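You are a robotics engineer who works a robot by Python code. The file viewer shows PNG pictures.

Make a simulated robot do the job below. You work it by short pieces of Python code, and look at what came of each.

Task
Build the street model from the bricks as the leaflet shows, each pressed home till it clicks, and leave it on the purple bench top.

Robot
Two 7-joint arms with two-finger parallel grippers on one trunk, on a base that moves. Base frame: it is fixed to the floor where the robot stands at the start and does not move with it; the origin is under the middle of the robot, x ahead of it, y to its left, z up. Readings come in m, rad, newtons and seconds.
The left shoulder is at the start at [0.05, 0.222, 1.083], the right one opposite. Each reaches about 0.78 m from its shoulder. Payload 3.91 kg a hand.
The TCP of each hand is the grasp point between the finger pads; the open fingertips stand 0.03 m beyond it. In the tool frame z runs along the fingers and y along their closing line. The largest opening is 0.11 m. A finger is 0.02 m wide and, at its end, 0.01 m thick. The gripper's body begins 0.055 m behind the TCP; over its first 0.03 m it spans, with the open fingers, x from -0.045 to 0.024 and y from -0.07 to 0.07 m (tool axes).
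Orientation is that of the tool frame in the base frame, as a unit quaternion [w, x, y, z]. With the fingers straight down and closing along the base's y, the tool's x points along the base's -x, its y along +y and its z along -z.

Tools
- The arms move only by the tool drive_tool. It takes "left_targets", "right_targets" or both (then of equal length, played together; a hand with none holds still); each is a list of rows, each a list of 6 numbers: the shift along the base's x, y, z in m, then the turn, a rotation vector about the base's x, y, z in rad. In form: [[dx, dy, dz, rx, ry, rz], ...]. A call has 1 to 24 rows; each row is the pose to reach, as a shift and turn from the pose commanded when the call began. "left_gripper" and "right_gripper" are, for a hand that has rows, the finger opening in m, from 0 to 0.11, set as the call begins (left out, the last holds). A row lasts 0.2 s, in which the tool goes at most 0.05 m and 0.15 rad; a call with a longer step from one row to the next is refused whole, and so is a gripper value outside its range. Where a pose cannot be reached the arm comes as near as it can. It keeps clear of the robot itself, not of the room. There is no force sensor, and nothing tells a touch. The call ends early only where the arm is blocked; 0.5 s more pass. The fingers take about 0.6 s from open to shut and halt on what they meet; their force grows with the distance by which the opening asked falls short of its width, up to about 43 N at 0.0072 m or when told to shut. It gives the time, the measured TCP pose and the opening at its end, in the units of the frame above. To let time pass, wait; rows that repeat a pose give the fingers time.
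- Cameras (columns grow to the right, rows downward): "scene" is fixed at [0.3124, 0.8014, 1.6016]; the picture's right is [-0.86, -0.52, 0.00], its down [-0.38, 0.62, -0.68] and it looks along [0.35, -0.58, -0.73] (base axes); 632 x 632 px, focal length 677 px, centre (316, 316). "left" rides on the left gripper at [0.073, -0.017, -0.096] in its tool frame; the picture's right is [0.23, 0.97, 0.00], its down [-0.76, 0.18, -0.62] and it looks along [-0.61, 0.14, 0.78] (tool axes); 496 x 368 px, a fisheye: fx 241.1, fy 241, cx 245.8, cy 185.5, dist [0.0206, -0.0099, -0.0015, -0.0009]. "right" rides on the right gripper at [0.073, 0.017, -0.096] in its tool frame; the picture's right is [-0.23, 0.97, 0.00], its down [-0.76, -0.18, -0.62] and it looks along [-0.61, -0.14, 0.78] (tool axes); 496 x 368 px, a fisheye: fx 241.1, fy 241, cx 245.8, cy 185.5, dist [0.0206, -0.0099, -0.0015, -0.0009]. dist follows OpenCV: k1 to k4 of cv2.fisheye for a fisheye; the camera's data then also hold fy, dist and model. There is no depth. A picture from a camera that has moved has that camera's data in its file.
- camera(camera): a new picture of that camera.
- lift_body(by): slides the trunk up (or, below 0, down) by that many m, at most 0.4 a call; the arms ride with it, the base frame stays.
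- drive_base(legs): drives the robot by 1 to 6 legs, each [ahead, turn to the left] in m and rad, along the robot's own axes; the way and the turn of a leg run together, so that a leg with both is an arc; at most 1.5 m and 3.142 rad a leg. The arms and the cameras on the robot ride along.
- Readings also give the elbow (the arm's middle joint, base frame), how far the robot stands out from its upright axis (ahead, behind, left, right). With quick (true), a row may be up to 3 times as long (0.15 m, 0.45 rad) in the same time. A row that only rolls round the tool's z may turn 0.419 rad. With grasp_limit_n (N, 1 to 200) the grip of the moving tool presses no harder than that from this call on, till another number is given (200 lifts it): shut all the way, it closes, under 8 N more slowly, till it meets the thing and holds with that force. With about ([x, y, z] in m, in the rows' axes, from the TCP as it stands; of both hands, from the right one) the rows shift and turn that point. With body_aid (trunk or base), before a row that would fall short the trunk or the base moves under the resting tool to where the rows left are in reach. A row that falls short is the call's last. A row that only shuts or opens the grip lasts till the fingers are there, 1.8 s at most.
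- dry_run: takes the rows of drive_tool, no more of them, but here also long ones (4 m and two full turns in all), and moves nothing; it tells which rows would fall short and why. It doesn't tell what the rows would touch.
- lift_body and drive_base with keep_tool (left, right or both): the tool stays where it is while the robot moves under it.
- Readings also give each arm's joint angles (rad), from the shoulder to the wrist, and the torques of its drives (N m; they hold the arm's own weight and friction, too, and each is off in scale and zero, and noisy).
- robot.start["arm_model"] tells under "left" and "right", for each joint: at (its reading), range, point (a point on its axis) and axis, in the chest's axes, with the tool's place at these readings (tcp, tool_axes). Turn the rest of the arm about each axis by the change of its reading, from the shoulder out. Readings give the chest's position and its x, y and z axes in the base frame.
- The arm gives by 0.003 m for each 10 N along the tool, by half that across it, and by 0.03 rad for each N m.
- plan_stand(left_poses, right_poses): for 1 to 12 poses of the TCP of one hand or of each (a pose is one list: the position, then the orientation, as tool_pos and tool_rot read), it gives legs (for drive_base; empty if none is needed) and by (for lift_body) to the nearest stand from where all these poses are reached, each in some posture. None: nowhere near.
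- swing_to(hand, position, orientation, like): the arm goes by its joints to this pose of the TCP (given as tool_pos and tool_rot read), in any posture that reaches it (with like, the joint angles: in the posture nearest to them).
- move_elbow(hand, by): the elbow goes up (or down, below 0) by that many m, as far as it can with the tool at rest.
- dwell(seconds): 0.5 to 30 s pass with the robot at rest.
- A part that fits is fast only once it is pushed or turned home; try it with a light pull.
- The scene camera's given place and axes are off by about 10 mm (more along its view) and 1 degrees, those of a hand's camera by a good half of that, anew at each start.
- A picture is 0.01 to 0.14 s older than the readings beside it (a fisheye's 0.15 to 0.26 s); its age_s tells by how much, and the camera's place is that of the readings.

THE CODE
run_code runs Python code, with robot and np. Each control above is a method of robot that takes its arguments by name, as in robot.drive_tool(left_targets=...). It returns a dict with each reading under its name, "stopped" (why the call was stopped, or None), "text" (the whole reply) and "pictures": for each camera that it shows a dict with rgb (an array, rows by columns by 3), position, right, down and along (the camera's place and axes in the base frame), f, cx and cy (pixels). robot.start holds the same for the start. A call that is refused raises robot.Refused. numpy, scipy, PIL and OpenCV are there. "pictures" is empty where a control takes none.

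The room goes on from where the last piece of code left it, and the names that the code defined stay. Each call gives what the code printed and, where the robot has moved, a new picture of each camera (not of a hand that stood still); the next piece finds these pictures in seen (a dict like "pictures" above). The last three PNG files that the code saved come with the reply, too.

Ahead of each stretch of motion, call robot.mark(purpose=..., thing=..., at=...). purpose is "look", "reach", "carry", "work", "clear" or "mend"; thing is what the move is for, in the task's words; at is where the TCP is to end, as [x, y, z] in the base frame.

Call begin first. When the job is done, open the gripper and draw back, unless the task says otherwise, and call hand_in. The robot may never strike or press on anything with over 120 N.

Request:
begin()

```text
The code runs in /workdir/runs/start0.
t: 0.0
left_tool_pos: [0.3807, 0.1385, 1.087]
left_tool_rot: [0.001, 0.0, 1.0, 0.001]
left_grip_width: 0.1099
left_joint angles: [1.977, 0.668, -1.412, 1.822, -1.143, 1.873, -1.895]
left_joint torques: [11.05, -1.26, 4.85, -1.7, 0.09, 0.01, 0.02]
left_elbow: [0.2743, 0.3939, 1.1839]
right_tool_pos: [0.3548, -0.1954, 1.0489]
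right_tool_rot: [0.001, 0.0, 1.0, -0.001]
right_grip_width: 0.1098
right_joint angles: [1.663, 0.855, -1.108, 2.033, -1.257, 2.011, -1.88]
right_joint torques: [7.87, -1.53, 3.88, -2.23, 0.07, -0.15, 0.02]
right_elbow: [0.2553, -0.4346, 1.1114]
trunk travel left (down, up): [-0.325, 0.157]
robot x, y, heading: [-0.0002, 0.001, -0.004]
stands out: [0.424, 0.293, 0.454, 0.504]
chest position: [0.0003, -0.0005, 1.0843]
chest axes: [[1.0, 0.0, 0.0], [0.0, 1.0, 0.0], [0.0, 0.0, 1.0]]
at 0 s; pictures: scene, right, left
```

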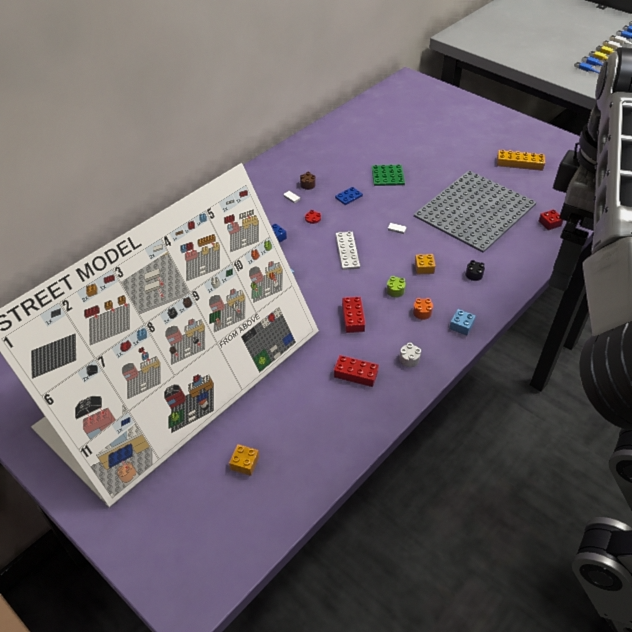

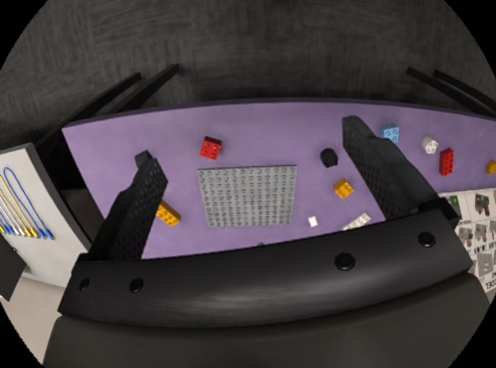

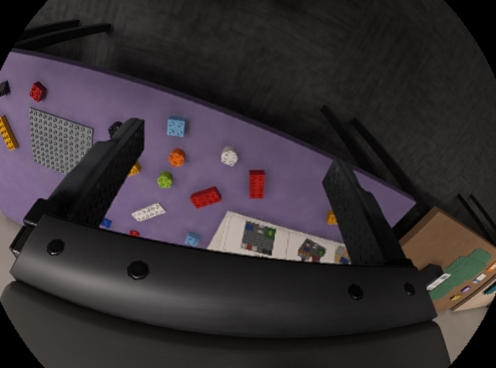

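```python
import numpy as np, cv2, os
from PIL import Image
print(os.getcwd())
print(robot.start.keys())
for k,v in robot.start['pictures'].items():
    print(k, {a:(b if a!='rgb' else b.shape) for a,b in v.items()})
print(robot.start['arm_model'])
print(robot.start['text'])
S0=robot.start['pictures']['scene']
im=Image.fromarray(S0['rgb'])
im.crop((0,150,330,520)).resize((1320,1480),Image.LANCZOS).save('leaf.png')
im.crop((250,130,590,410)).resize((1360,1120),Image.LANCZOS).save('bricks.png')
```

```text
/workdir/runs/start0
dict_keys(['stopped', 'text', 't', 'left_tool_pos', 'left_tool_rot', 'left_grip_width', 'left_joint angles', 'left_joint torques', 'left_elbow', 'right_tool_pos', 'right_tool_rot', 'right_grip_width', 'right_joint angles', 'right_joint torques', 'right_elbow', 'trunk travel left (down, up)', 'robot x, y, heading', 'stands out', 'chest position', 'chest axes', 'pictures', 'arm_model'])
scene {'position': array([0.3124, 0.8014, 1.6016]), 'right': array([-0.8552, -0.5183,  0.    ]), 'down': array([-0.3786,  0.6247, -0.683 ]), 'along': array([ 0.354 , -0.584 , -0.7305]), 'f': 677.1, 'cx': 316.0, 'cy': 316.0, 'age_s': 0.102, 'rgb': (632, 632, 3)}
right {'position': array([ 0.2819, -0.1791,  1.1446]), 'right': array([0.2268, 0.974 , 0.0012]), 'down': array([ 0.761 , -0.1779,  0.6239]), 'along': array([ 0.6078, -0.1406, -0.7815]), 'f': 241.1, 'cx': 245.8, 'cy': 185.5, 'fy': 241.0, 'dist': array([ 0.0206, -0.0099, -0.0015, -0.0009]), 'model': 'fisheye', 'age_s': 0.222, 'rgb': (368, 496, 3)}
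left {'position': array([0.3062, 0.1233, 1.1828]), 'right': array([-2.276e-01,  9.738e-01, -4.000e-04]), 'down': array([0.7614, 0.1782, 0.6234]), 'along': array([ 0.607 ,  0.1416, -0.7819]), 'f': 241.1, 'cx': 245.8, 'cy': 185.5, 'fy': 241.0, 'dist': array([ 0.0206, -0.0099, -0.0015, -0.0009]), 'model': 'fisheye', 'age_s': 0.214, 'rgb': (368, 496, 3)}
{'left': {'at': [1.97728, 0.66846, -1.4118, 1.82177, -1.14319, 1.87309, -1.89543], 'range': [[-1.15192, 2.96706], [-0.40143, 2.56563], [-2.56563, 2.56563], [0.03491, 2.51327], [-2.86234, 2.86234], [-2.00713, 2.00713], [-3.00197, 3.00197]], 'point': [[0.05, 0.1578, 0.0], [0.05, 0.2222, 0.0], [0.1144, 0.2776, 0.0277], [0.2745, 0.3912, 0.1001], [0.319, 0.316, 0.1355], [0.3788, 0.1389, 0.1939], [0.3788, 0.1389, 0.1389]], 'axis': [[0.0, -1.0, 0.0], [-0.3954, 0.0, 0.9185], [-0.7208, -0.6198, -0.3103], [0.4805, -0.1242, -0.8682], [-0.305, 0.9045, -0.2982], [0.9475, 0.3198, 0.001], [-0.001, 0.0001, 1.0]], 'slides': [False, False, False, False, False, False, False], 'tcp': [0.379, 0.1389, 0.0039], 'tool_axes': [[-1.0, -0.0008, -0.001], [-0.0008, 1.0, -0.0001], [0.001, -0.0001, -1.0]]}, 'right': {'at': [1.6633, 0.85608, -1.10881, 2.03348, -1.25629, 2.00992, -1.87902], 'range': [[-1.15192, 2.96706], [-0.40143, 2.56563], [-2.56563, 2.56563], [0.03491, 2.51327], [-2.86234, 2.86234], [-2.00713, 2.00713], [-3.00197, 3.00197]], 'point': [[0.05, -0.1578, 0.0], [0.05, -0.2222, 0.0], [0.1083, -0.2897, 0.0054], [0.2569, -0.4353, 0.0281], [0.2995, -0.3641, 0.073], [0.3532, -0.1953, 0.1564], [0.3532, -0.1952, 0.1014]], 'axis': [[0.0, -1.0, 0.0], [0.0923, 0.0, -0.9957], [0.6527, -0.7552, 0.0605], [-0.4178, -0.2922, 0.8603], [0.2743, 0.8621, 0.426], [-0.9529, 0.3033, -0.0002], [0.0005, 0.0008, -1.0]], 'slides': [False, False, False, False, False, False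, False], 'tcp': [0.3533, -0.1951, -0.0336], 'tool_axes': [[-1.0, -0.0001, -0.0005], [-0.0001, 1.0, 0.0008], [0.0005, 0.0008, -1.0]]}}
t: 0.0
left_tool_pos: [0.3807, 0.1385, 1.087]
left_tool_rot: [0.001, 0.0, 1.0, 0.001]
left_grip_width: 0.1099
left_joint angles: [1.977, 0.668, -1.412, 1.822, -1.143, 1.873, -1.895]
left_joint torques: [11.05, -1.26, 4.85, -1.7, 0.09, 0.01, 0.02]
left_elbow: [0.2743, 0.3939, 1.1839]
right_tool_pos: [0.3548, -0.1954, 1.0489]
right_tool_rot: [0.001, 0.0, 1.0, -0.001]
right_grip_width: 0.1098
right_joint angles: [1.663, 0.855, -1.108, 2.033, -1.257, 2.011, -1.88]
right_joint torques: [7.87, -1.53, 3.88, -2.23, 0.07, -0.15, 0.02]
right_elbow: [0.2553, -0.4346, 1.1114]
trunk travel left (down, up): [-0.325, 0.157]
robot x, y, heading: [-0.0002, 0.001, -0.004]
stands out: [0.424, 0.293, 0.454, 0.504]
chest position: [0.0003, -0.0005, 1.0843]
chest axes: [[1.0, 0.0, 0.0], [0.0, 1.0, 0.0], [0.0, 0.0, 1.0]]
at 0 s; pictures: leaf.png, bricks.png
```

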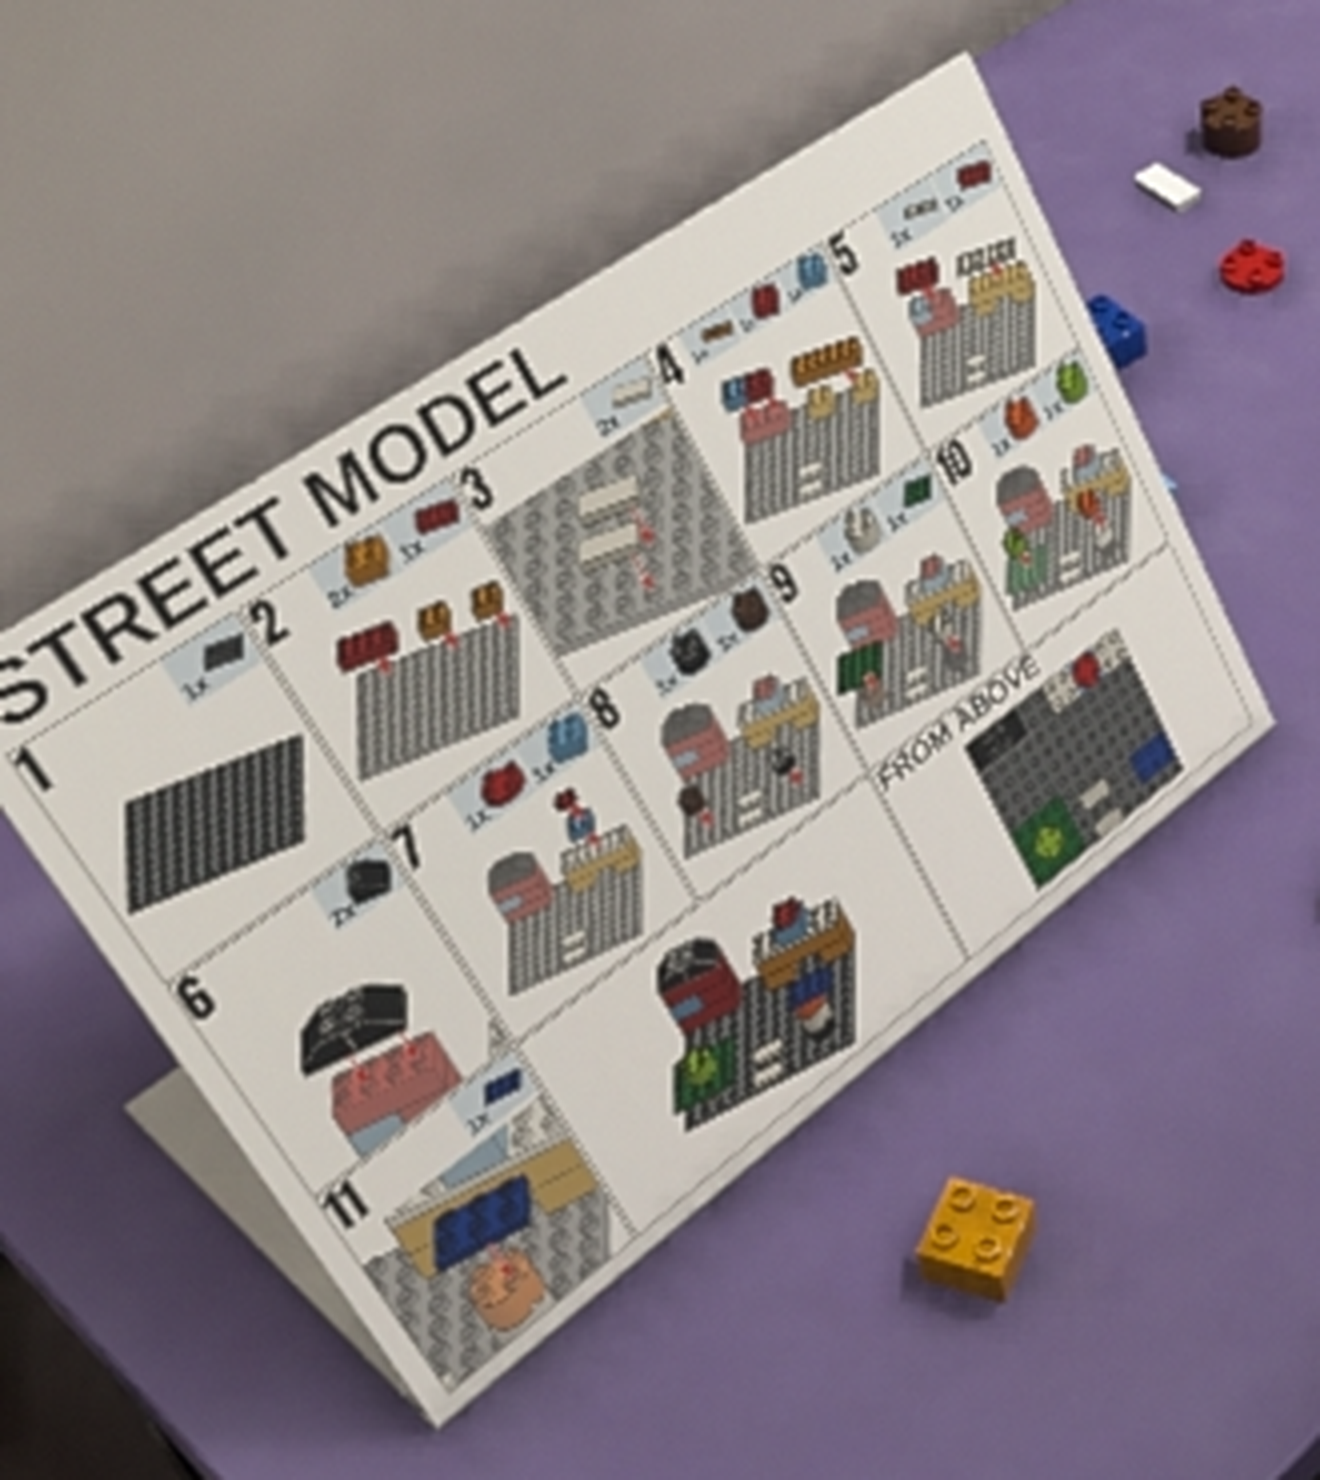

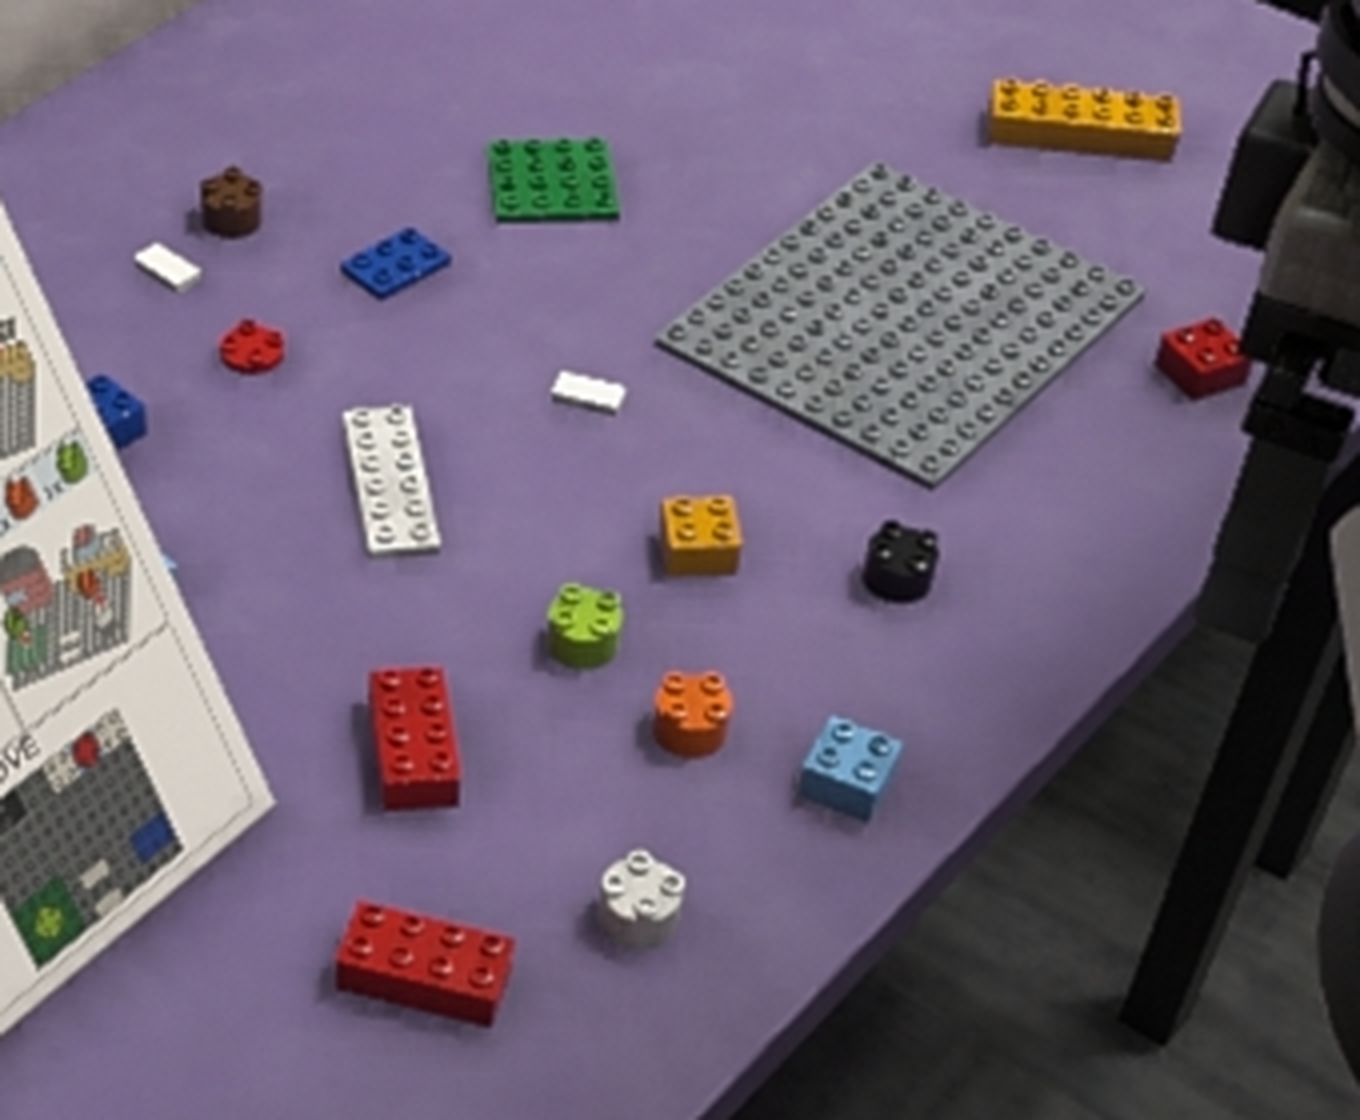

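```python
from scipy.spatial.transform import Rotation as Rot
import time
def grab(cam,n=1):
    ps=[robot.camera(camera=cam)['pictures'][cam] for i in range(n)]
    p=dict(ps[-1]); p['rgb']=np.mean([q['rgb'].astype(np.float32) for q in ps],0)
    return p
def ray(p,uv):
    uv=np.atleast_2d(np.array(uv,float))
    if p.get('model')=='fisheye':
        x=(uv[:,0]-p['cx'])/p['f']; y=(uv[:,1]-p['cy'])/p['fy']
        td=np.hypot(x,y); t=td.copy(); k=p['dist']
        for i in range(20):
            t=t-(t*(1+k[0]*t**2+k[1]*t**4+k[2]*t**6+k[3]*t**8)-td)/(1+3*k[0]*t**2+5*k[1]*t**4+7*k[2]*t**6+9*k[3]*t**8)
        s=np.sin(t)/np.maximum(td,1e-9)
        d=np.stack([x*s,y*s,np.cos(t)],1)
    else:
        d=np.stack([(uv[:,0]-p['cx'])/p['f'],(uv[:,1]-p['cy'])/p['f'],np.ones(len(uv))],1)
        d/=np.linalg.norm(d,axis=1)[:,None]
    R=np.stack([p['right'],p['down'],p['along']],0)
    return d@R
def proj(p,X):
    X=np.atleast_2d(np.array(X,float))
    R=np.stack([p['right'],p['down'],p['along']],0)
    c=(X-p['position'])@R.T
    if p.get('model')=='fisheye':
        r=np.hypot(c[:,0],c[:,1]); t=np.arctan2(r,c[:,2]); k=p['dist']
        td=t*(1+k[0]*t**2+k[1]*t**4+k[2]*t**6+k[3]*t**8)
        s=td/np.maximum(r,1e-12)
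        return np.stack([p['cx']+p['f']*c[:,0]*s,p['cy']+p['fy']*c[:,1]*s],1)
    return np.stack([p['cx']+p['f']*c[:,0]/c[:,2],p['cy']+p['f']*c[:,1]/c[:,2]],1)
def onz(p,uv,z):
    d=ray(p,uv); return p['position']+d*((z-p['position'][2])/d[:,2])[:,None]
def tri(obs):
    A=np.zeros((3,3));b=np.zeros(3)
    for p,uv in obs:
        d=ray(p,uv)[0]; M=np.eye(3)-np.outer(d,d); A+=M; b+=M@p['position']
    X=np.linalg.solve(A,b)
    return X,[np.round(proj(p,X)[0]-uv,1) for p,uv in obs]
def save(a,name,scale=1,interp=Image.LANCZOS):
    im=Image.fromarray(np.clip(a,0,255).astype(np.uint8))
    if scale!=1: im=im.resize((int(im.width*scale),int(im.height*scale)),interp)
    im.save(name)
t=time.time()
S=grab('scene',12); L0=grab('left',8); R0=grab('right',8)
print(time.time()-t)
save(L0['rgb'],'L.png',3); save(R0['rgb'],'R.png',3)
src=np.float32([[-8,310],[242,163],[319,330],[110,506]]); dst=np.float32([[0,0],[1500,0],[1500,1060],[0,1060]])
H=cv2.getPerspectiveTransform(src,dst)
save(cv2.warpPerspective(S['rgb'],H,(1500,1060),flags=cv2.INTER_LANCZOS4),'leaf.png')
```

```text
21.725793600082397
at 0 s; pictures: L.png, R.png, leaf.png
```

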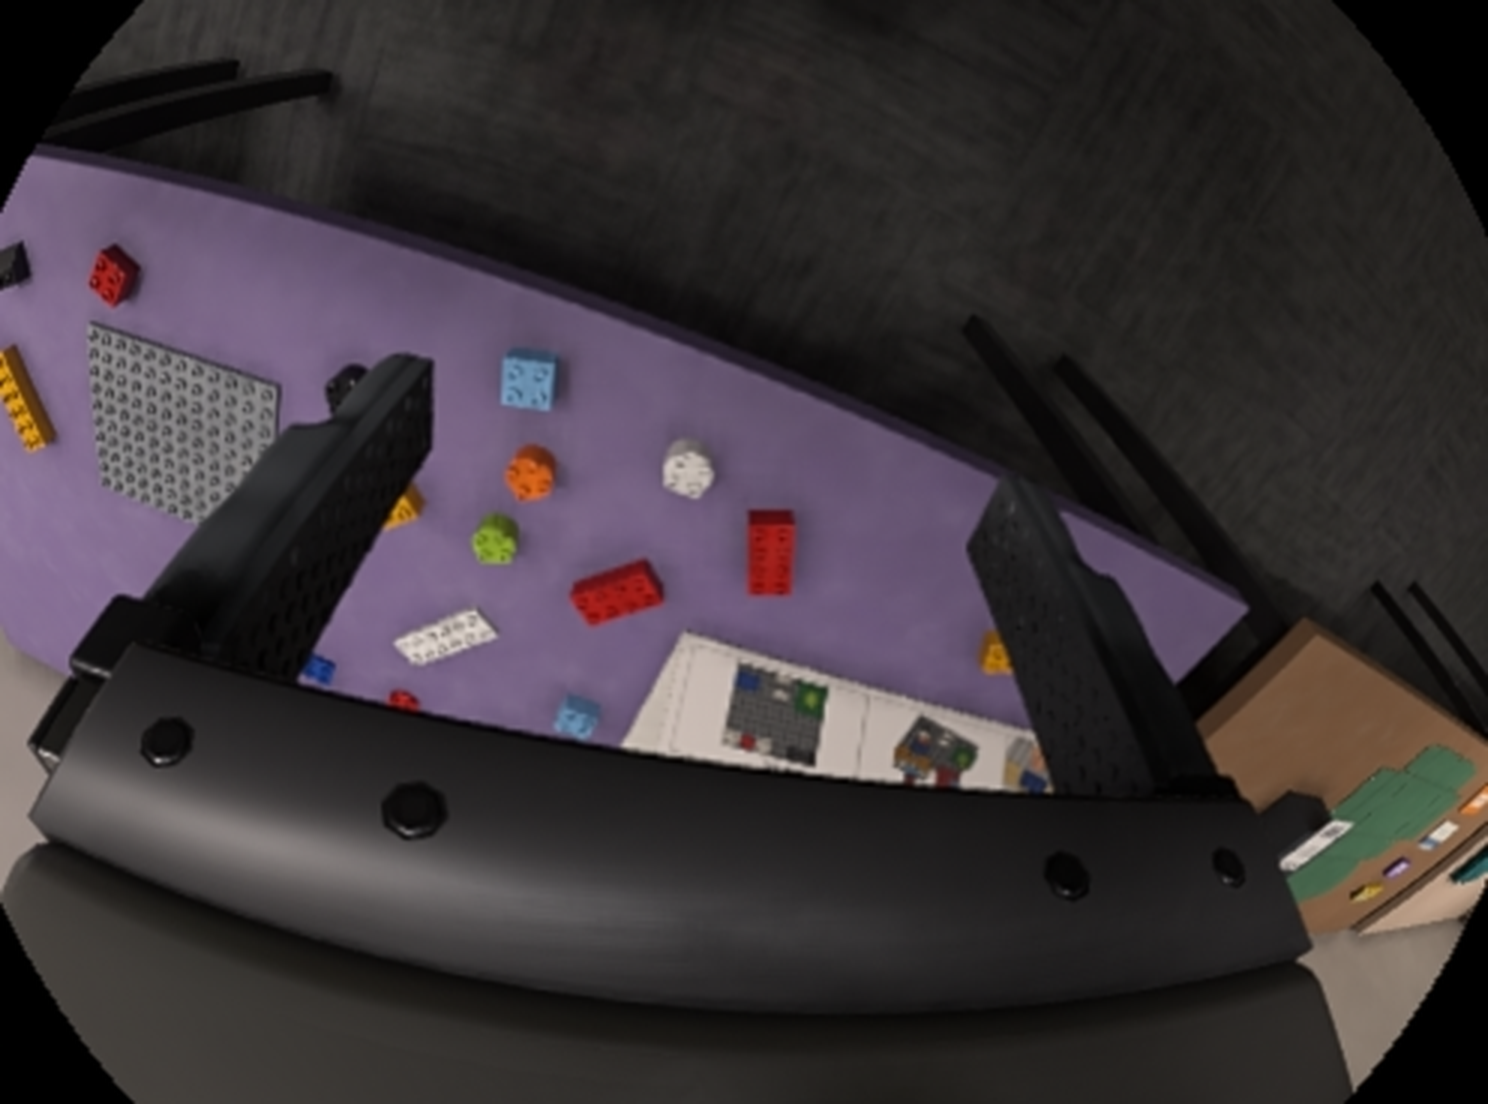

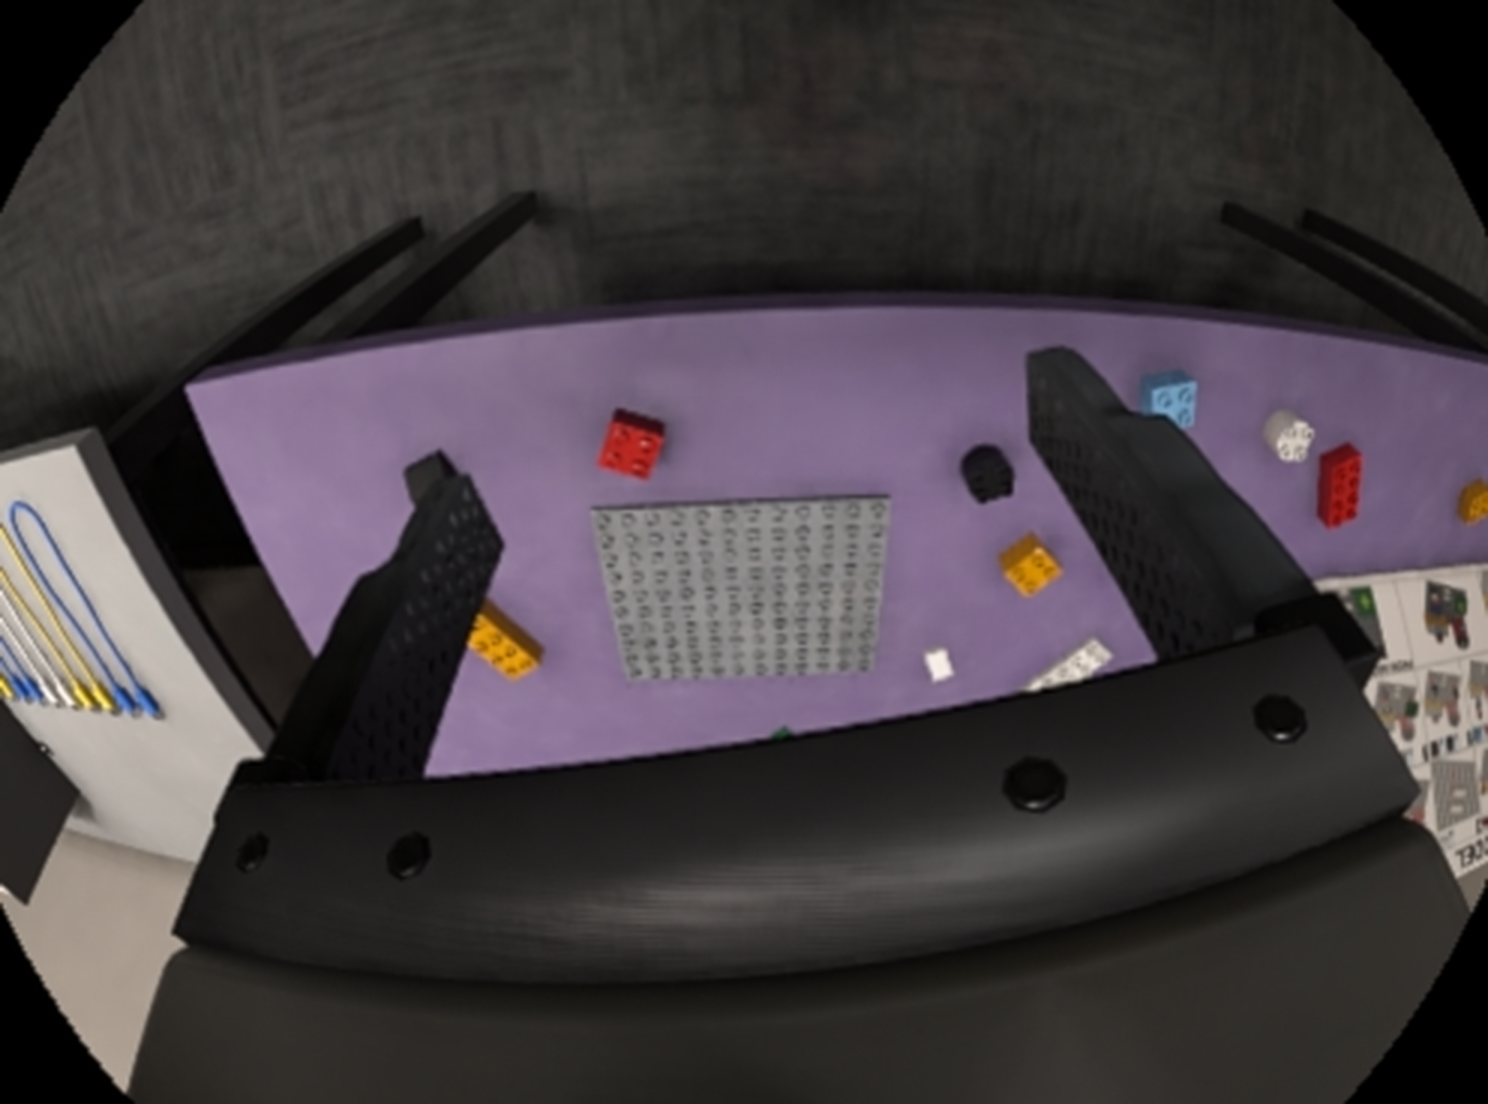

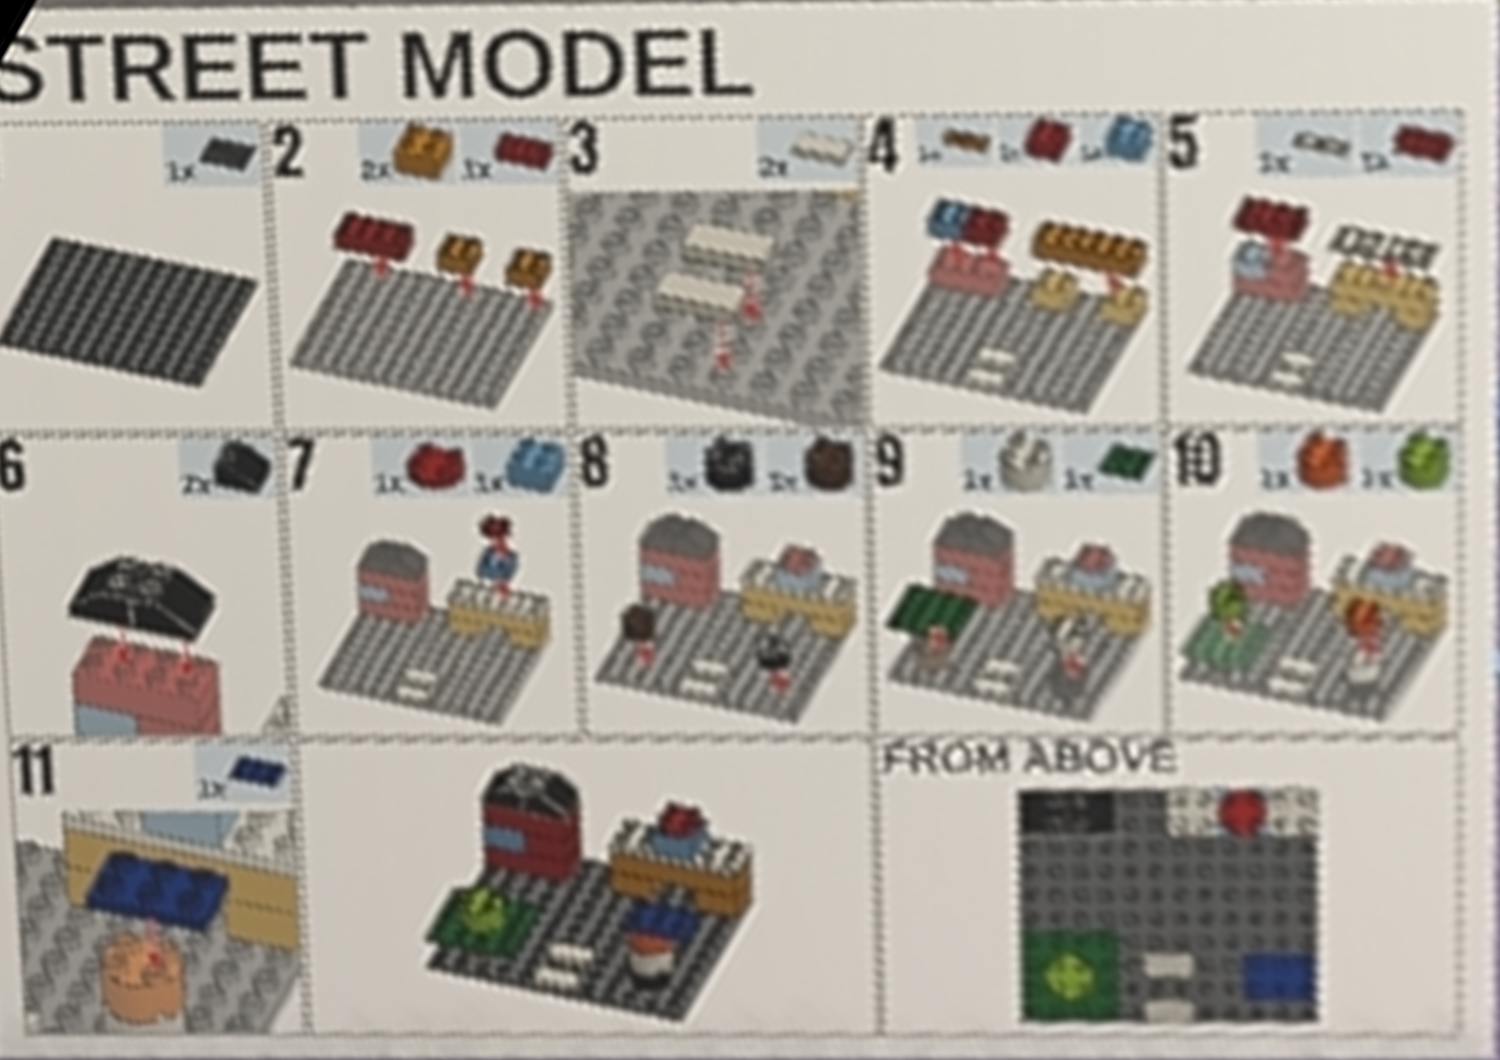

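```python
# plate corners (scene crop coords/4+offset; right /3)
sc=lambda u,v:(250+(u+0.5)/4-0.5,130+(v+0.5)/4-0.5)
h3=lambda u,v:((u+0.5)/3-0.5,(v+0.5)/3-0.5)
pts={'near-left':[(S,sc(932,484)),(R0,h3(889,497)),(L0,h3(279,387))],
'near-right':[(S,sc(1144,290)),(R0,h3(592,509)),(L0,h3(89,323))],
'far-right':[(S,sc(880,162)),(R0,h3(627,683)),(L0,h3(101,487))],
'far-left':[(S,sc(657,341)),(R0,h3(873,671))],
'lblue':[(S,sc(855,752)),(R0,h3(1172,408)),(L0,h3(527,386))],
'white':[(S,sc(642,884)),(R0,h3(1295,442)),(L0,h3(688,475))],
'red':[(S,sc(425,945)),(R0,h3(1344,490)),(L0,h3(770,560))],
}
P={}
for k,o in pts.items():
    X,r=tri(o); P[k]=X; print(k,X.round(4),r)
print(np.linalg.norm(P['near-left']-P['near-right']),np.linalg.norm(P['far-right']-P['near-right']))
```

```text
near-left [ 0.5361 -0.1424  0.7877] [array([-2. , -0.1]), array([1.3, 0.4]), array([-1.4, -2.1])]
near-right [ 0.4983 -0.3162  0.7968] [array([-1.8,  0.4]), array([1. , 0.5]), array([-1.4, -1.6])]
far-right [ 0.646  -0.3435  0.8012] [array([-1.5,  0.3]), array([1.1, 0.7]), array([-1.3, -1.6])]
far-left [ 0.6834 -0.1707  0.7899] [array([-0.1, -0.2]), array([ 0.1, -0.2])]
lblue [0.5007 0.0382 0.7978] [array([-2.9, -1. ]), array([1.5, 0.3]), array([-1.1, -3.2])]
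white [0.5425 0.1453 0.7974] [array([-1.9, -1. ]), array([1. , 0.7]), array([-0.4, -2.7])]
red [0.599  0.2136 0.7942] [array([-0.9, -0.3]), array([0.7, 1.5]), array([-0.1, -2.4])]
0.17808600842905345 0.15020311749216567
at 0 s; pictures: none, as the robot has not moved
```

```python
from scipy.optimize import least_squares
def pert(p,d):
    q=dict(p); R=Rot.from_rotvec(d[3:6]).as_matrix()
    q['position']=p['position']+d[:3]
    for k in('right','down','along'): q[k]=R@p[k]
    return q
# (name, height above bench in units of brick height), pixel obs
obs={'near-left':(1/3,{'S':sc(932,484),'R':h3(889,497),'L':h3(279,387)}),
'near-right':(1/3,{'S':sc(1144,290),'R':h3(592,509),'L':h3(89,323)}),
'far-right':(1/3,{'S':sc(880,162),'R':h3(627,683),'L':h3(101,487)}),
'far-left':(1/3,{'S':sc(657,341),'R':h3(873,671)}),
'lblue':(1.1,{'S':sc(855,752),'R':h3(1172,408),'L':h3(527,386)}),
'whiteR':(1.1,{'S':sc(642,884),'R':h3(1295,442),'L':h3(688,475)}),
'red24a':(1.1,{'S':sc(425,945),'R':h3(1344,490),'L':h3(770,560)}),
'red24b':(1.1,{'S':sc(414,722),'L':h3(616,598)}),
'orange':(1.1,{'S':sc(694,698),'L':h3(530,478)}),
'lime':(1.1,{'S':sc(585,610),'L':h3(494,545)}),
'yel1':(1.1,{'S':sc(701,518),'R':h3(1033,570)}),
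'black':(1.1,{'S':sc(903,546),'R':h3(991,480)}),
'red22':(1.1,{'S':sc(1205,343),'R':h3(629,452),'L':h3(107,279)}),
'tile1':(1/3,{'S':sc(589,388),'R':h3(939,665)}),
'white26':(0.4,{'S':sc(390,476),'L':h3(446,638)}),
'cornerR':(0,{'R':h3(186,386)}),
'cornerL':(0,{'L':h3(1249,607)}),
'leafBR':(0,{'S':(318,331),'L':h3(685,631)}),
}
names=list(obs); cams={'S':S,'L':L0,'R':R0}
def unpack(x):
    c={k:pert(cams[k],x[6*i:6*i+6]) for i,k in enumerate('SLR')}
    return c,x[18],x[19:].reshape(-1,2)
def res(x):
    c,z,xy=unpack(x); r=[]
    for n,q in zip(names,xy):
        h,o=obs[n]
        for k,uv in o.items(): r+=list((proj(c[k],[*q,z+h*0.019])[0]-uv)/0.6)
    r+=list(x[:6]/[.007,.007,.007,.012,.012,.012]); r+=list(x[6:12]/[.004,.004,.004,.007,.007,.007]); r+=list(x[12:18]/[.004,.004,.004,.007,.007,.007])
    return np.array(r)
x0=np.r_[np.zeros(18),0.78,np.concatenate([onz(cams[list(obs[n][1])[0]],list(obs[n][1].values())[0],0.79)[0,:2] for n in names])]
s=least_squares(res,x0); c,z,xy=unpack(s.x)
print(s.cost,z,s.x[:18].reshape(3,6).round(4), np.sqrt(np.linalg.inv(s.jac.T@s.jac)[18,18]))
for n,q in zip(names,xy): print(n,q.round(4))
print(np.linalg.norm(xy[0]-xy[1])/12,np.linalg.norm(xy[2]-xy[1])/10,np.linalg.norm(xy[2]-xy[3])/12,np.linalg.norm(xy[0]-xy[3])/10)
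Sc=c['S']
for n,uv,h in [('yel2',(243.5,455),.02),('yel26',sc(1087,103),.02),('green',sc(553,176),.007),('blue23',sc(396,257),.007),('brown',sc(232,186),.02),('tile2',sc(167,263),.006),('redR',sc(252,342),.007),('blue22',sc(108,400),.02),('leafBL',(110,505),0),('leafback',(32,427),0),('bench far R',(405,68),0),('bench nearedge',(428,410),0),('bench near edge2',(215,628),0)]:
    print(n,onz(Sc,uv,z+h).round(3))
print('lblue2',onz(c['L'],h3(574,722),z+.02),'slope',onz(c['R'],h3(430,480),z+.012))
```

```text
21.488692233005317 0.7652840332566045 [[ 0.0007  0.0005  0.0023  0.0108 -0.002   0.0091]
 [-0.0005  0.0006 -0.0021  0.0058  0.005   0.0043]
 [ 0.0003 -0.0007  0.0014  0.005   0.0041 -0.0073]] 0.004664031850530282
near-left [ 0.546  -0.1433]
near-right [ 0.5111 -0.3289]
far-right [ 0.6674 -0.3612]
far-left [ 0.7005 -0.1719]
lblue [0.5076 0.0427]
whiteR [0.55   0.1516]
red24a [0.6065 0.2213]
red24b [0.668  0.1212]
orange [0.5755 0.0498]
lime [0.6379 0.0269]
yel1 [ 0.6198 -0.0516]
black [ 0.5373 -0.0811]
red22 [ 0.4692 -0.287 ]
tile1 [ 0.7109 -0.1212]
white26 [ 0.7595 -0.0174]
cornerR [ 0.3397 -0.5805]
cornerL [0.5735 0.6861]
leafBR [0.7043 0.1767]
0.015742190014517907 0.015959441680631497 0.01601448953893506 0.0157094801147237
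yel2 [[0.663 0.439 0.785]]
yel26 [[ 0.588 -0.447  0.785]]
green [[ 0.804 -0.263  0.772]]
blue23 [[ 0.84  -0.161  0.772]]
brown [[ 0.932 -0.154  0.785]]
tile2 [[ 0.936 -0.099  0.771]]
redR [[ 0.866 -0.067  0.772]]
blue22 [[0.892 0.017 0.785]]
leafBL [[0.779 0.586 0.765]]
leafback [[0.964 0.554 0.765]]
bench far R [[ 0.981 -0.694  0.765]]
bench nearedge [[0.481 0.224 0.765]]
bench near edge2 [[0.562 0.638 0.765]]
lblue2 [[0.82275686 0.10038157 0.78528403]] slope [[ 0.45852028 -0.42115455  0.77728403]]
at 0 s; pictures: none, as the robot has not moved
```

```python
def topview(p,x0,x1,y0,y1,z,res=0.001):
    xs=np.arange(x1,x0,-res); ys=np.arange(y1,y0,-res)
    X,Y=np.meshgrid(xs,ys,indexing='ij')
    uv=proj(p,np.stack([X.ravel(),Y.ravel(),np.full(X.size,z)],1)).astype(np.float32).reshape(*X.shape,2)
    return cv2.remap(p['rgb'].astype(np.float32),uv[...,0],uv[...,1],cv2.INTER_CUBIC)
save(np.vstack([topview(c[k],0.3,1.15,-0.75,0.75,0.775,0.0015) for k in 'SLR']),'top.png')
g=(S['rgb']/255)**0.5*255
save(g[20:632,480:632],'body.png',2.5)
for uv in [(582,350),(590,400),(575,570),(580,530),(586,270),(610,425)]:
    d=ray(Sc,uv)[0]
    print(uv,[ (Sc['position']+d*(y-Sc['position'][1])/d[1]).round(3) for y in (0.1,0.0,-0.05)])
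```

```text
(582, 350) [array([0.32 , 0.1  , 0.879]), array([0.321, 0.   , 0.775]), array([ 0.322, -0.05 ,  0.724])]
(590, 400) [array([0.282, 0.1  , 0.788]), array([0.278, 0.   , 0.671]), array([ 0.276, -0.05 ,  0.613])]
(575, 570) [array([0.172, 0.1  , 0.309]), array([0.152, 0.   , 0.125]), array([ 0.142, -0.05 ,  0.033])]
(580, 530) [array([0.202, 0.1  , 0.449]), array([0.186, 0.   , 0.285]), array([ 0.178, -0.05 ,  0.203])]
(586, 270) [array([0.354, 0.1  , 1.015]), array([0.359, 0.   , 0.931]), array([ 0.362, -0.05 ,  0.889])]
(610, 425) [array([0.243, 0.1  , 0.754]), array([0.233, 0.   , 0.632]), array([ 0.228, -0.05 ,  0.572])]
at 0 s; pictures: top.png, body.png
```

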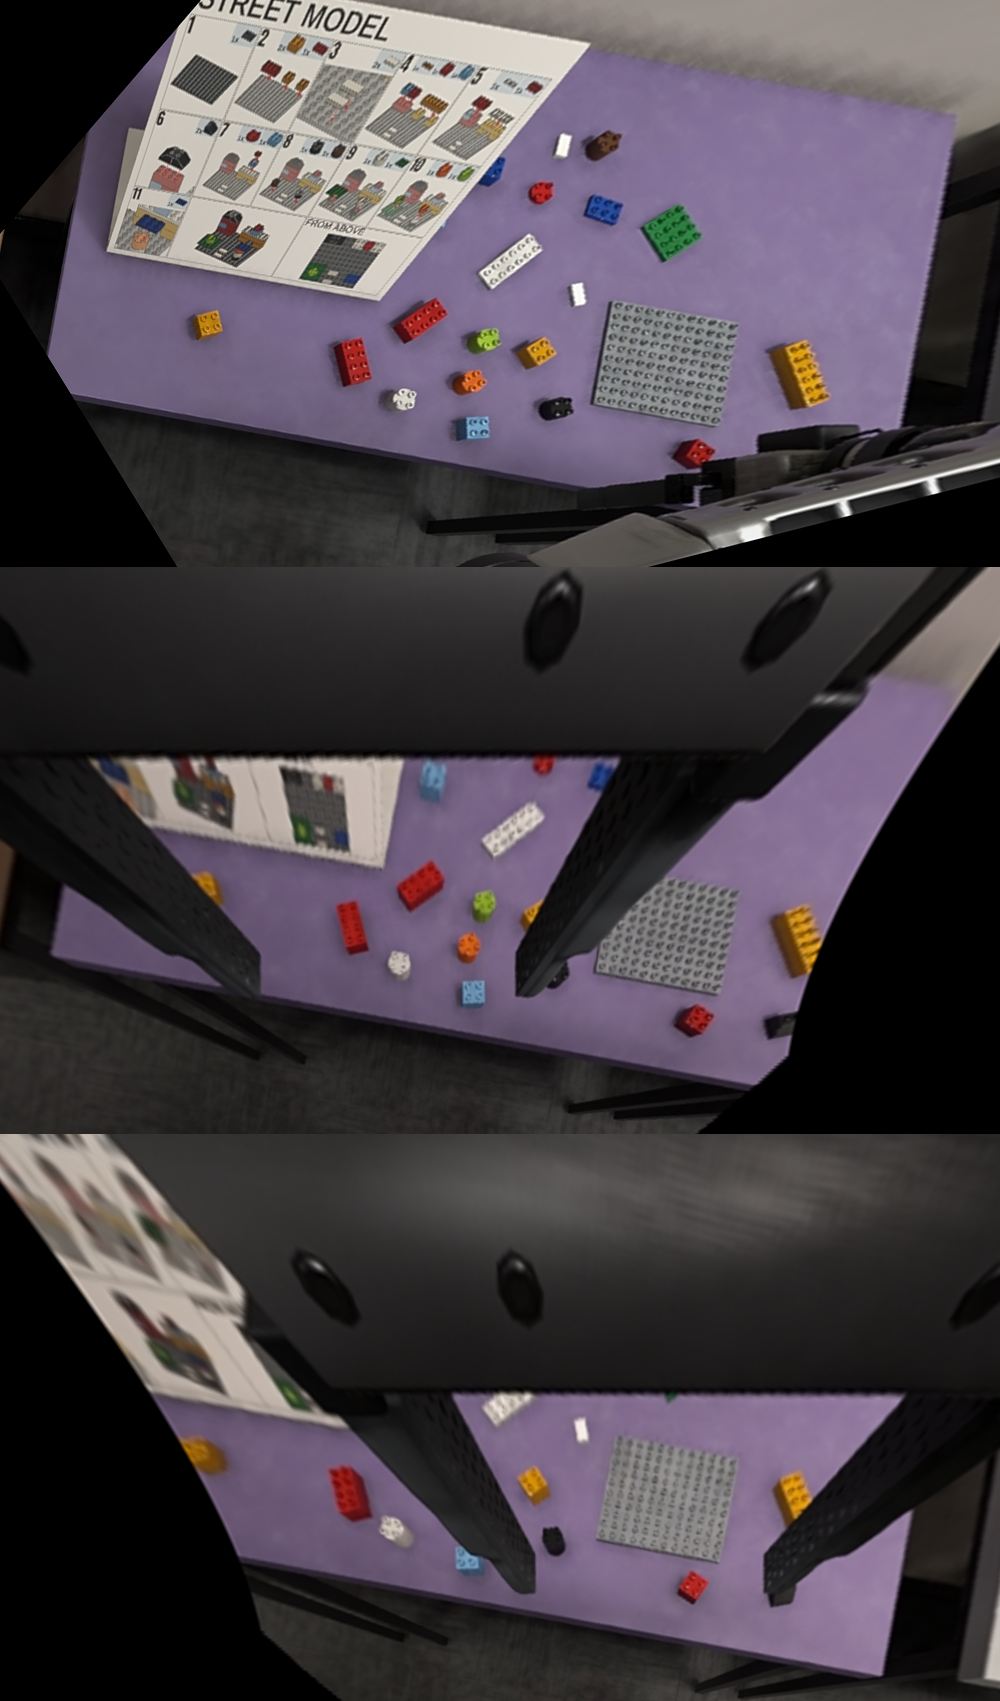

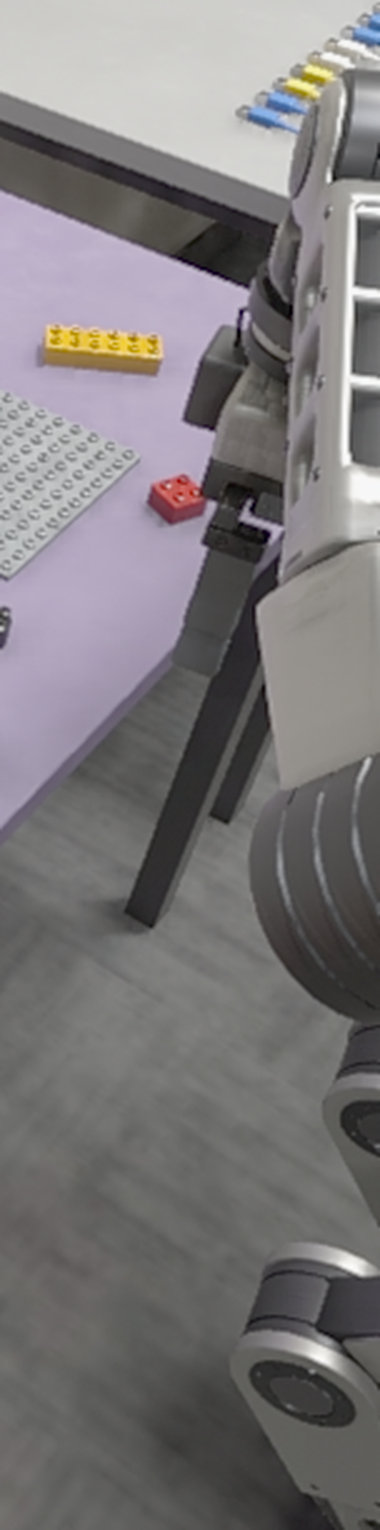

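```python
def q2R(q): return Rot.from_quat([q[1],q[2],q[3],q[0]]).as_matrix()
def R2q(R):
    q=Rot.from_matrix(R).as_quat(); return [q[3],q[0],q[1],q[2]]
Rdown=np.diag([-1.,1,-1])
def Rt(yaw,tilt=0):
    # yaw about base z (deg); tilt>0 leans the fingers toward the tool's -x (forward at yaw 0)
    return Rot.from_euler('z',yaw,degrees=True).as_matrix()@Rot.from_euler('y',-tilt,degrees=True).as_matrix()@Rdown
st=robot.start
p0=np.array(st['right_tool_pos'])
for tgt in [(0.2,0,0.7),(0.1,0,0.7),(0.25,0,0.55),(0.7,-0.25,0.8)]:
    r=robot.dry_run(right_targets=[list(np.array(tgt)-p0)+[0,0,0]])
    print(tgt,r['text'])
print(r.keys())
r=robot.plan_stand(right_poses=[[0.932,-0.154,0.8]+R2q(Rt(0)),[0.51,-0.33,0.8]+R2q(Rt(0))])
print(r['text'])
```

```text
(0.2, 0, 0.7) right hand would fall short: row 1 (row 1: the arm would meet the robot's body; short by 0.011 m and 0.0 rad; the last pose is in reach with the trunk moved by -0.15 m; with body_aid the robot looks for a place from which the rows are in reach)
(0.1, 0, 0.7) right hand would fall short: row 1 (row 1: joint 4 at its end (1 is at the shoulder); short by 0.249 m and 0.0 rad; no clear posture reaches the last pose from here; it does with the base -0.1 m ahead and 0.0 to the left and the trunk moved by -0.15; with body_aid the robot looks for a place from which the rows are in reach)
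(0.25, 0, 0.55) right hand would fall short: row 1 (row 1: the arm would meet the robot's body; short by 0.025 m and 0.0 rad; the last pose is in reach with the trunk moved by -0.1 m; with body_aid the robot looks for a place from which the rows are in reach)
(0.7, -0.25, 0.8) right hand would fall short: row 1 (row 1: joint 7 at its end (1 is at the shoulder); short by 0.081 m and 0.0 rad; no clear posture reaches the last pose from here; it does with the base 0.2 m ahead and 0.0 to the left; with body_aid the robot looks for a place from which the rows are in reach)
dict_keys(['stopped', 'text', 'right hand would fall short', 'pictures'])
legs: [[0.0, -0.321], [0.2372, 0.0], [0.0, 1.368]]
by: 0.0
at 0 s; pictures: scene
```

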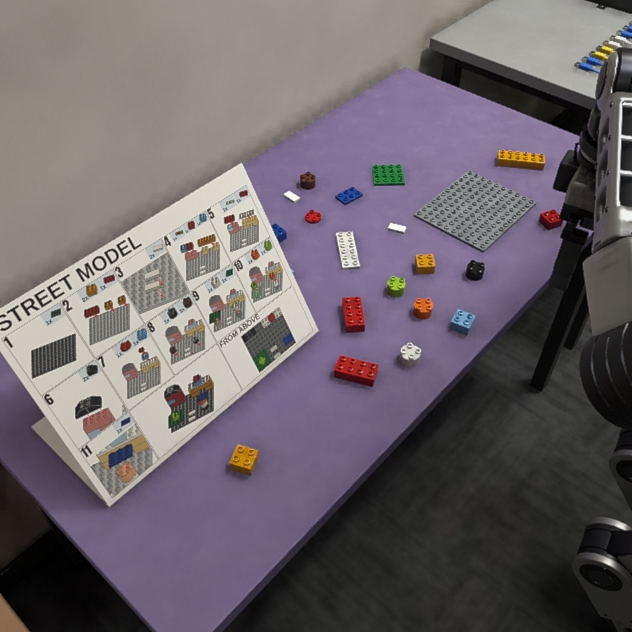

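```python
import re
Rc=q2R(st['right_tool_rot'])
def dry(hand,poses,stt):
    p0=np.array(stt[hand+'_tool_pos']); Rc=q2R(stt[hand+'_tool_rot'])
    rows=[list(np.array(p)-p0)+list(Rot.from_matrix(R@Rc.T).as_rotvec()) for p,R in poses]
    return robot.dry_run(**{hand+'_targets':rows})['text']
for z in [0.95,0.85,0.8,0.75,0.7,0.65,0.6,0.55,0.5,0.45]:
    t=dry('right',[((0.35,-0.0,z),Rt(40,0))]+[((x,0,z),Rt(40,0)) for x in (0.28,0.24,0.2,0.16,0.12)],st)
    print(z,t[:330])
```

```text
0.95 right hand would fall short: row 5, 6 (row 5: the arm would meet the robot's body; short by 0.039 m and 0.0 rad; no clear posture reaches the last pose from here; it does with the base -0.1 m ahead and 0.0 to the left; with body_aid the robot looks for a place from which the rows are in reach)
0.85 right hand would fall short: row 6 (row 6: the arm would meet the robot's body; short by 0.038 m and 0.0 rad; no clear posture reaches the last pose from here; it does with the base -0.1 m ahead and 0.0 to the left; with body_aid the robot looks for a place from which the rows are in reach)
0.8 right hand would fall short: row 5, 6 (row 5: the arm would meet the robot's body; short by 0.035 m and 0.0 rad; no clear posture reaches the last pose from here; it does with the base -0.1 m ahead and 0.0 to the left; with body_aid the robot looks for a place from which the rows are in reach)
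0.75 right hand would fall short: row 5, 6 (row 5: the arm would meet the robot's body; short by 0.036 m and 0.0 rad; no clear posture reaches the last pose from here; it does with the base -0.1 m ahead and 0.0 to the left; with body_aid the robot looks for a place from which the rows are in reach)
0.7 right hand would fall short: row 4, 5, 6 (row 4: the arm would meet the robot's body; short by 0.008 m and 0.0 rad; no clear posture reaches the last pose from here; it does with the base -0.1 m ahead and 0.0 to the left; with body_aid the robot looks for a place from which the rows are in reach)
0.65 right hand would fall short: row 4, 5, 6 (row 4: the arm would meet the robot's body; short by 0.011 m and 0.0 rad; no clear posture reaches the last pose from here; it does with the base -0.1 m ahead and 0.0 to the left; with body_aid the robot looks for a place from which the rows are in reach)
0.6 right hand would fall short: row 4, 5, 6 (row 4: the arm would meet the robot's body; short by 0.011 m and 0.0 rad; no clear posture reaches the last pose from here; it does with the base -0.1 m ahead and 0.0 to the left; with body_aid the robot looks for a place from which the rows are in reach)
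0.55 right hand would fall short: row 3, 4, 5, 6 (row 3: the arm would meet the robot's body; short by 0.026 m and 0.0 rad; no clear posture reaches the last pose from here; it does with the base -0.2 m ahead and 0.0 to the left; with body_aid the robot looks for a place from which the rows are in reach)
0.5 right hand would fall short: row 3, 4, 5, 6 (row 3: the arm would meet the robot's body; short by 0.025 m and 0.0 rad; no clear posture reaches the last pose from here; it does with the base -0.2 m ahead and 0.0 to the left; with body_aid the robot looks for a place from which the rows are in reach)
0.45 right hand would fall short: row 2, 3, 4, 5, 6 (row 2: the arm would meet the robot's body; short by 0.065 m and 0.0 rad; no clear posture reaches the last pose from here; it does with the base -0.3 m ahead and 0.0 to the left and the trunk moved by -0.15; with body_aid the robot looks for a place from which the rows are in reac
at 0 s; pictures: scene
```

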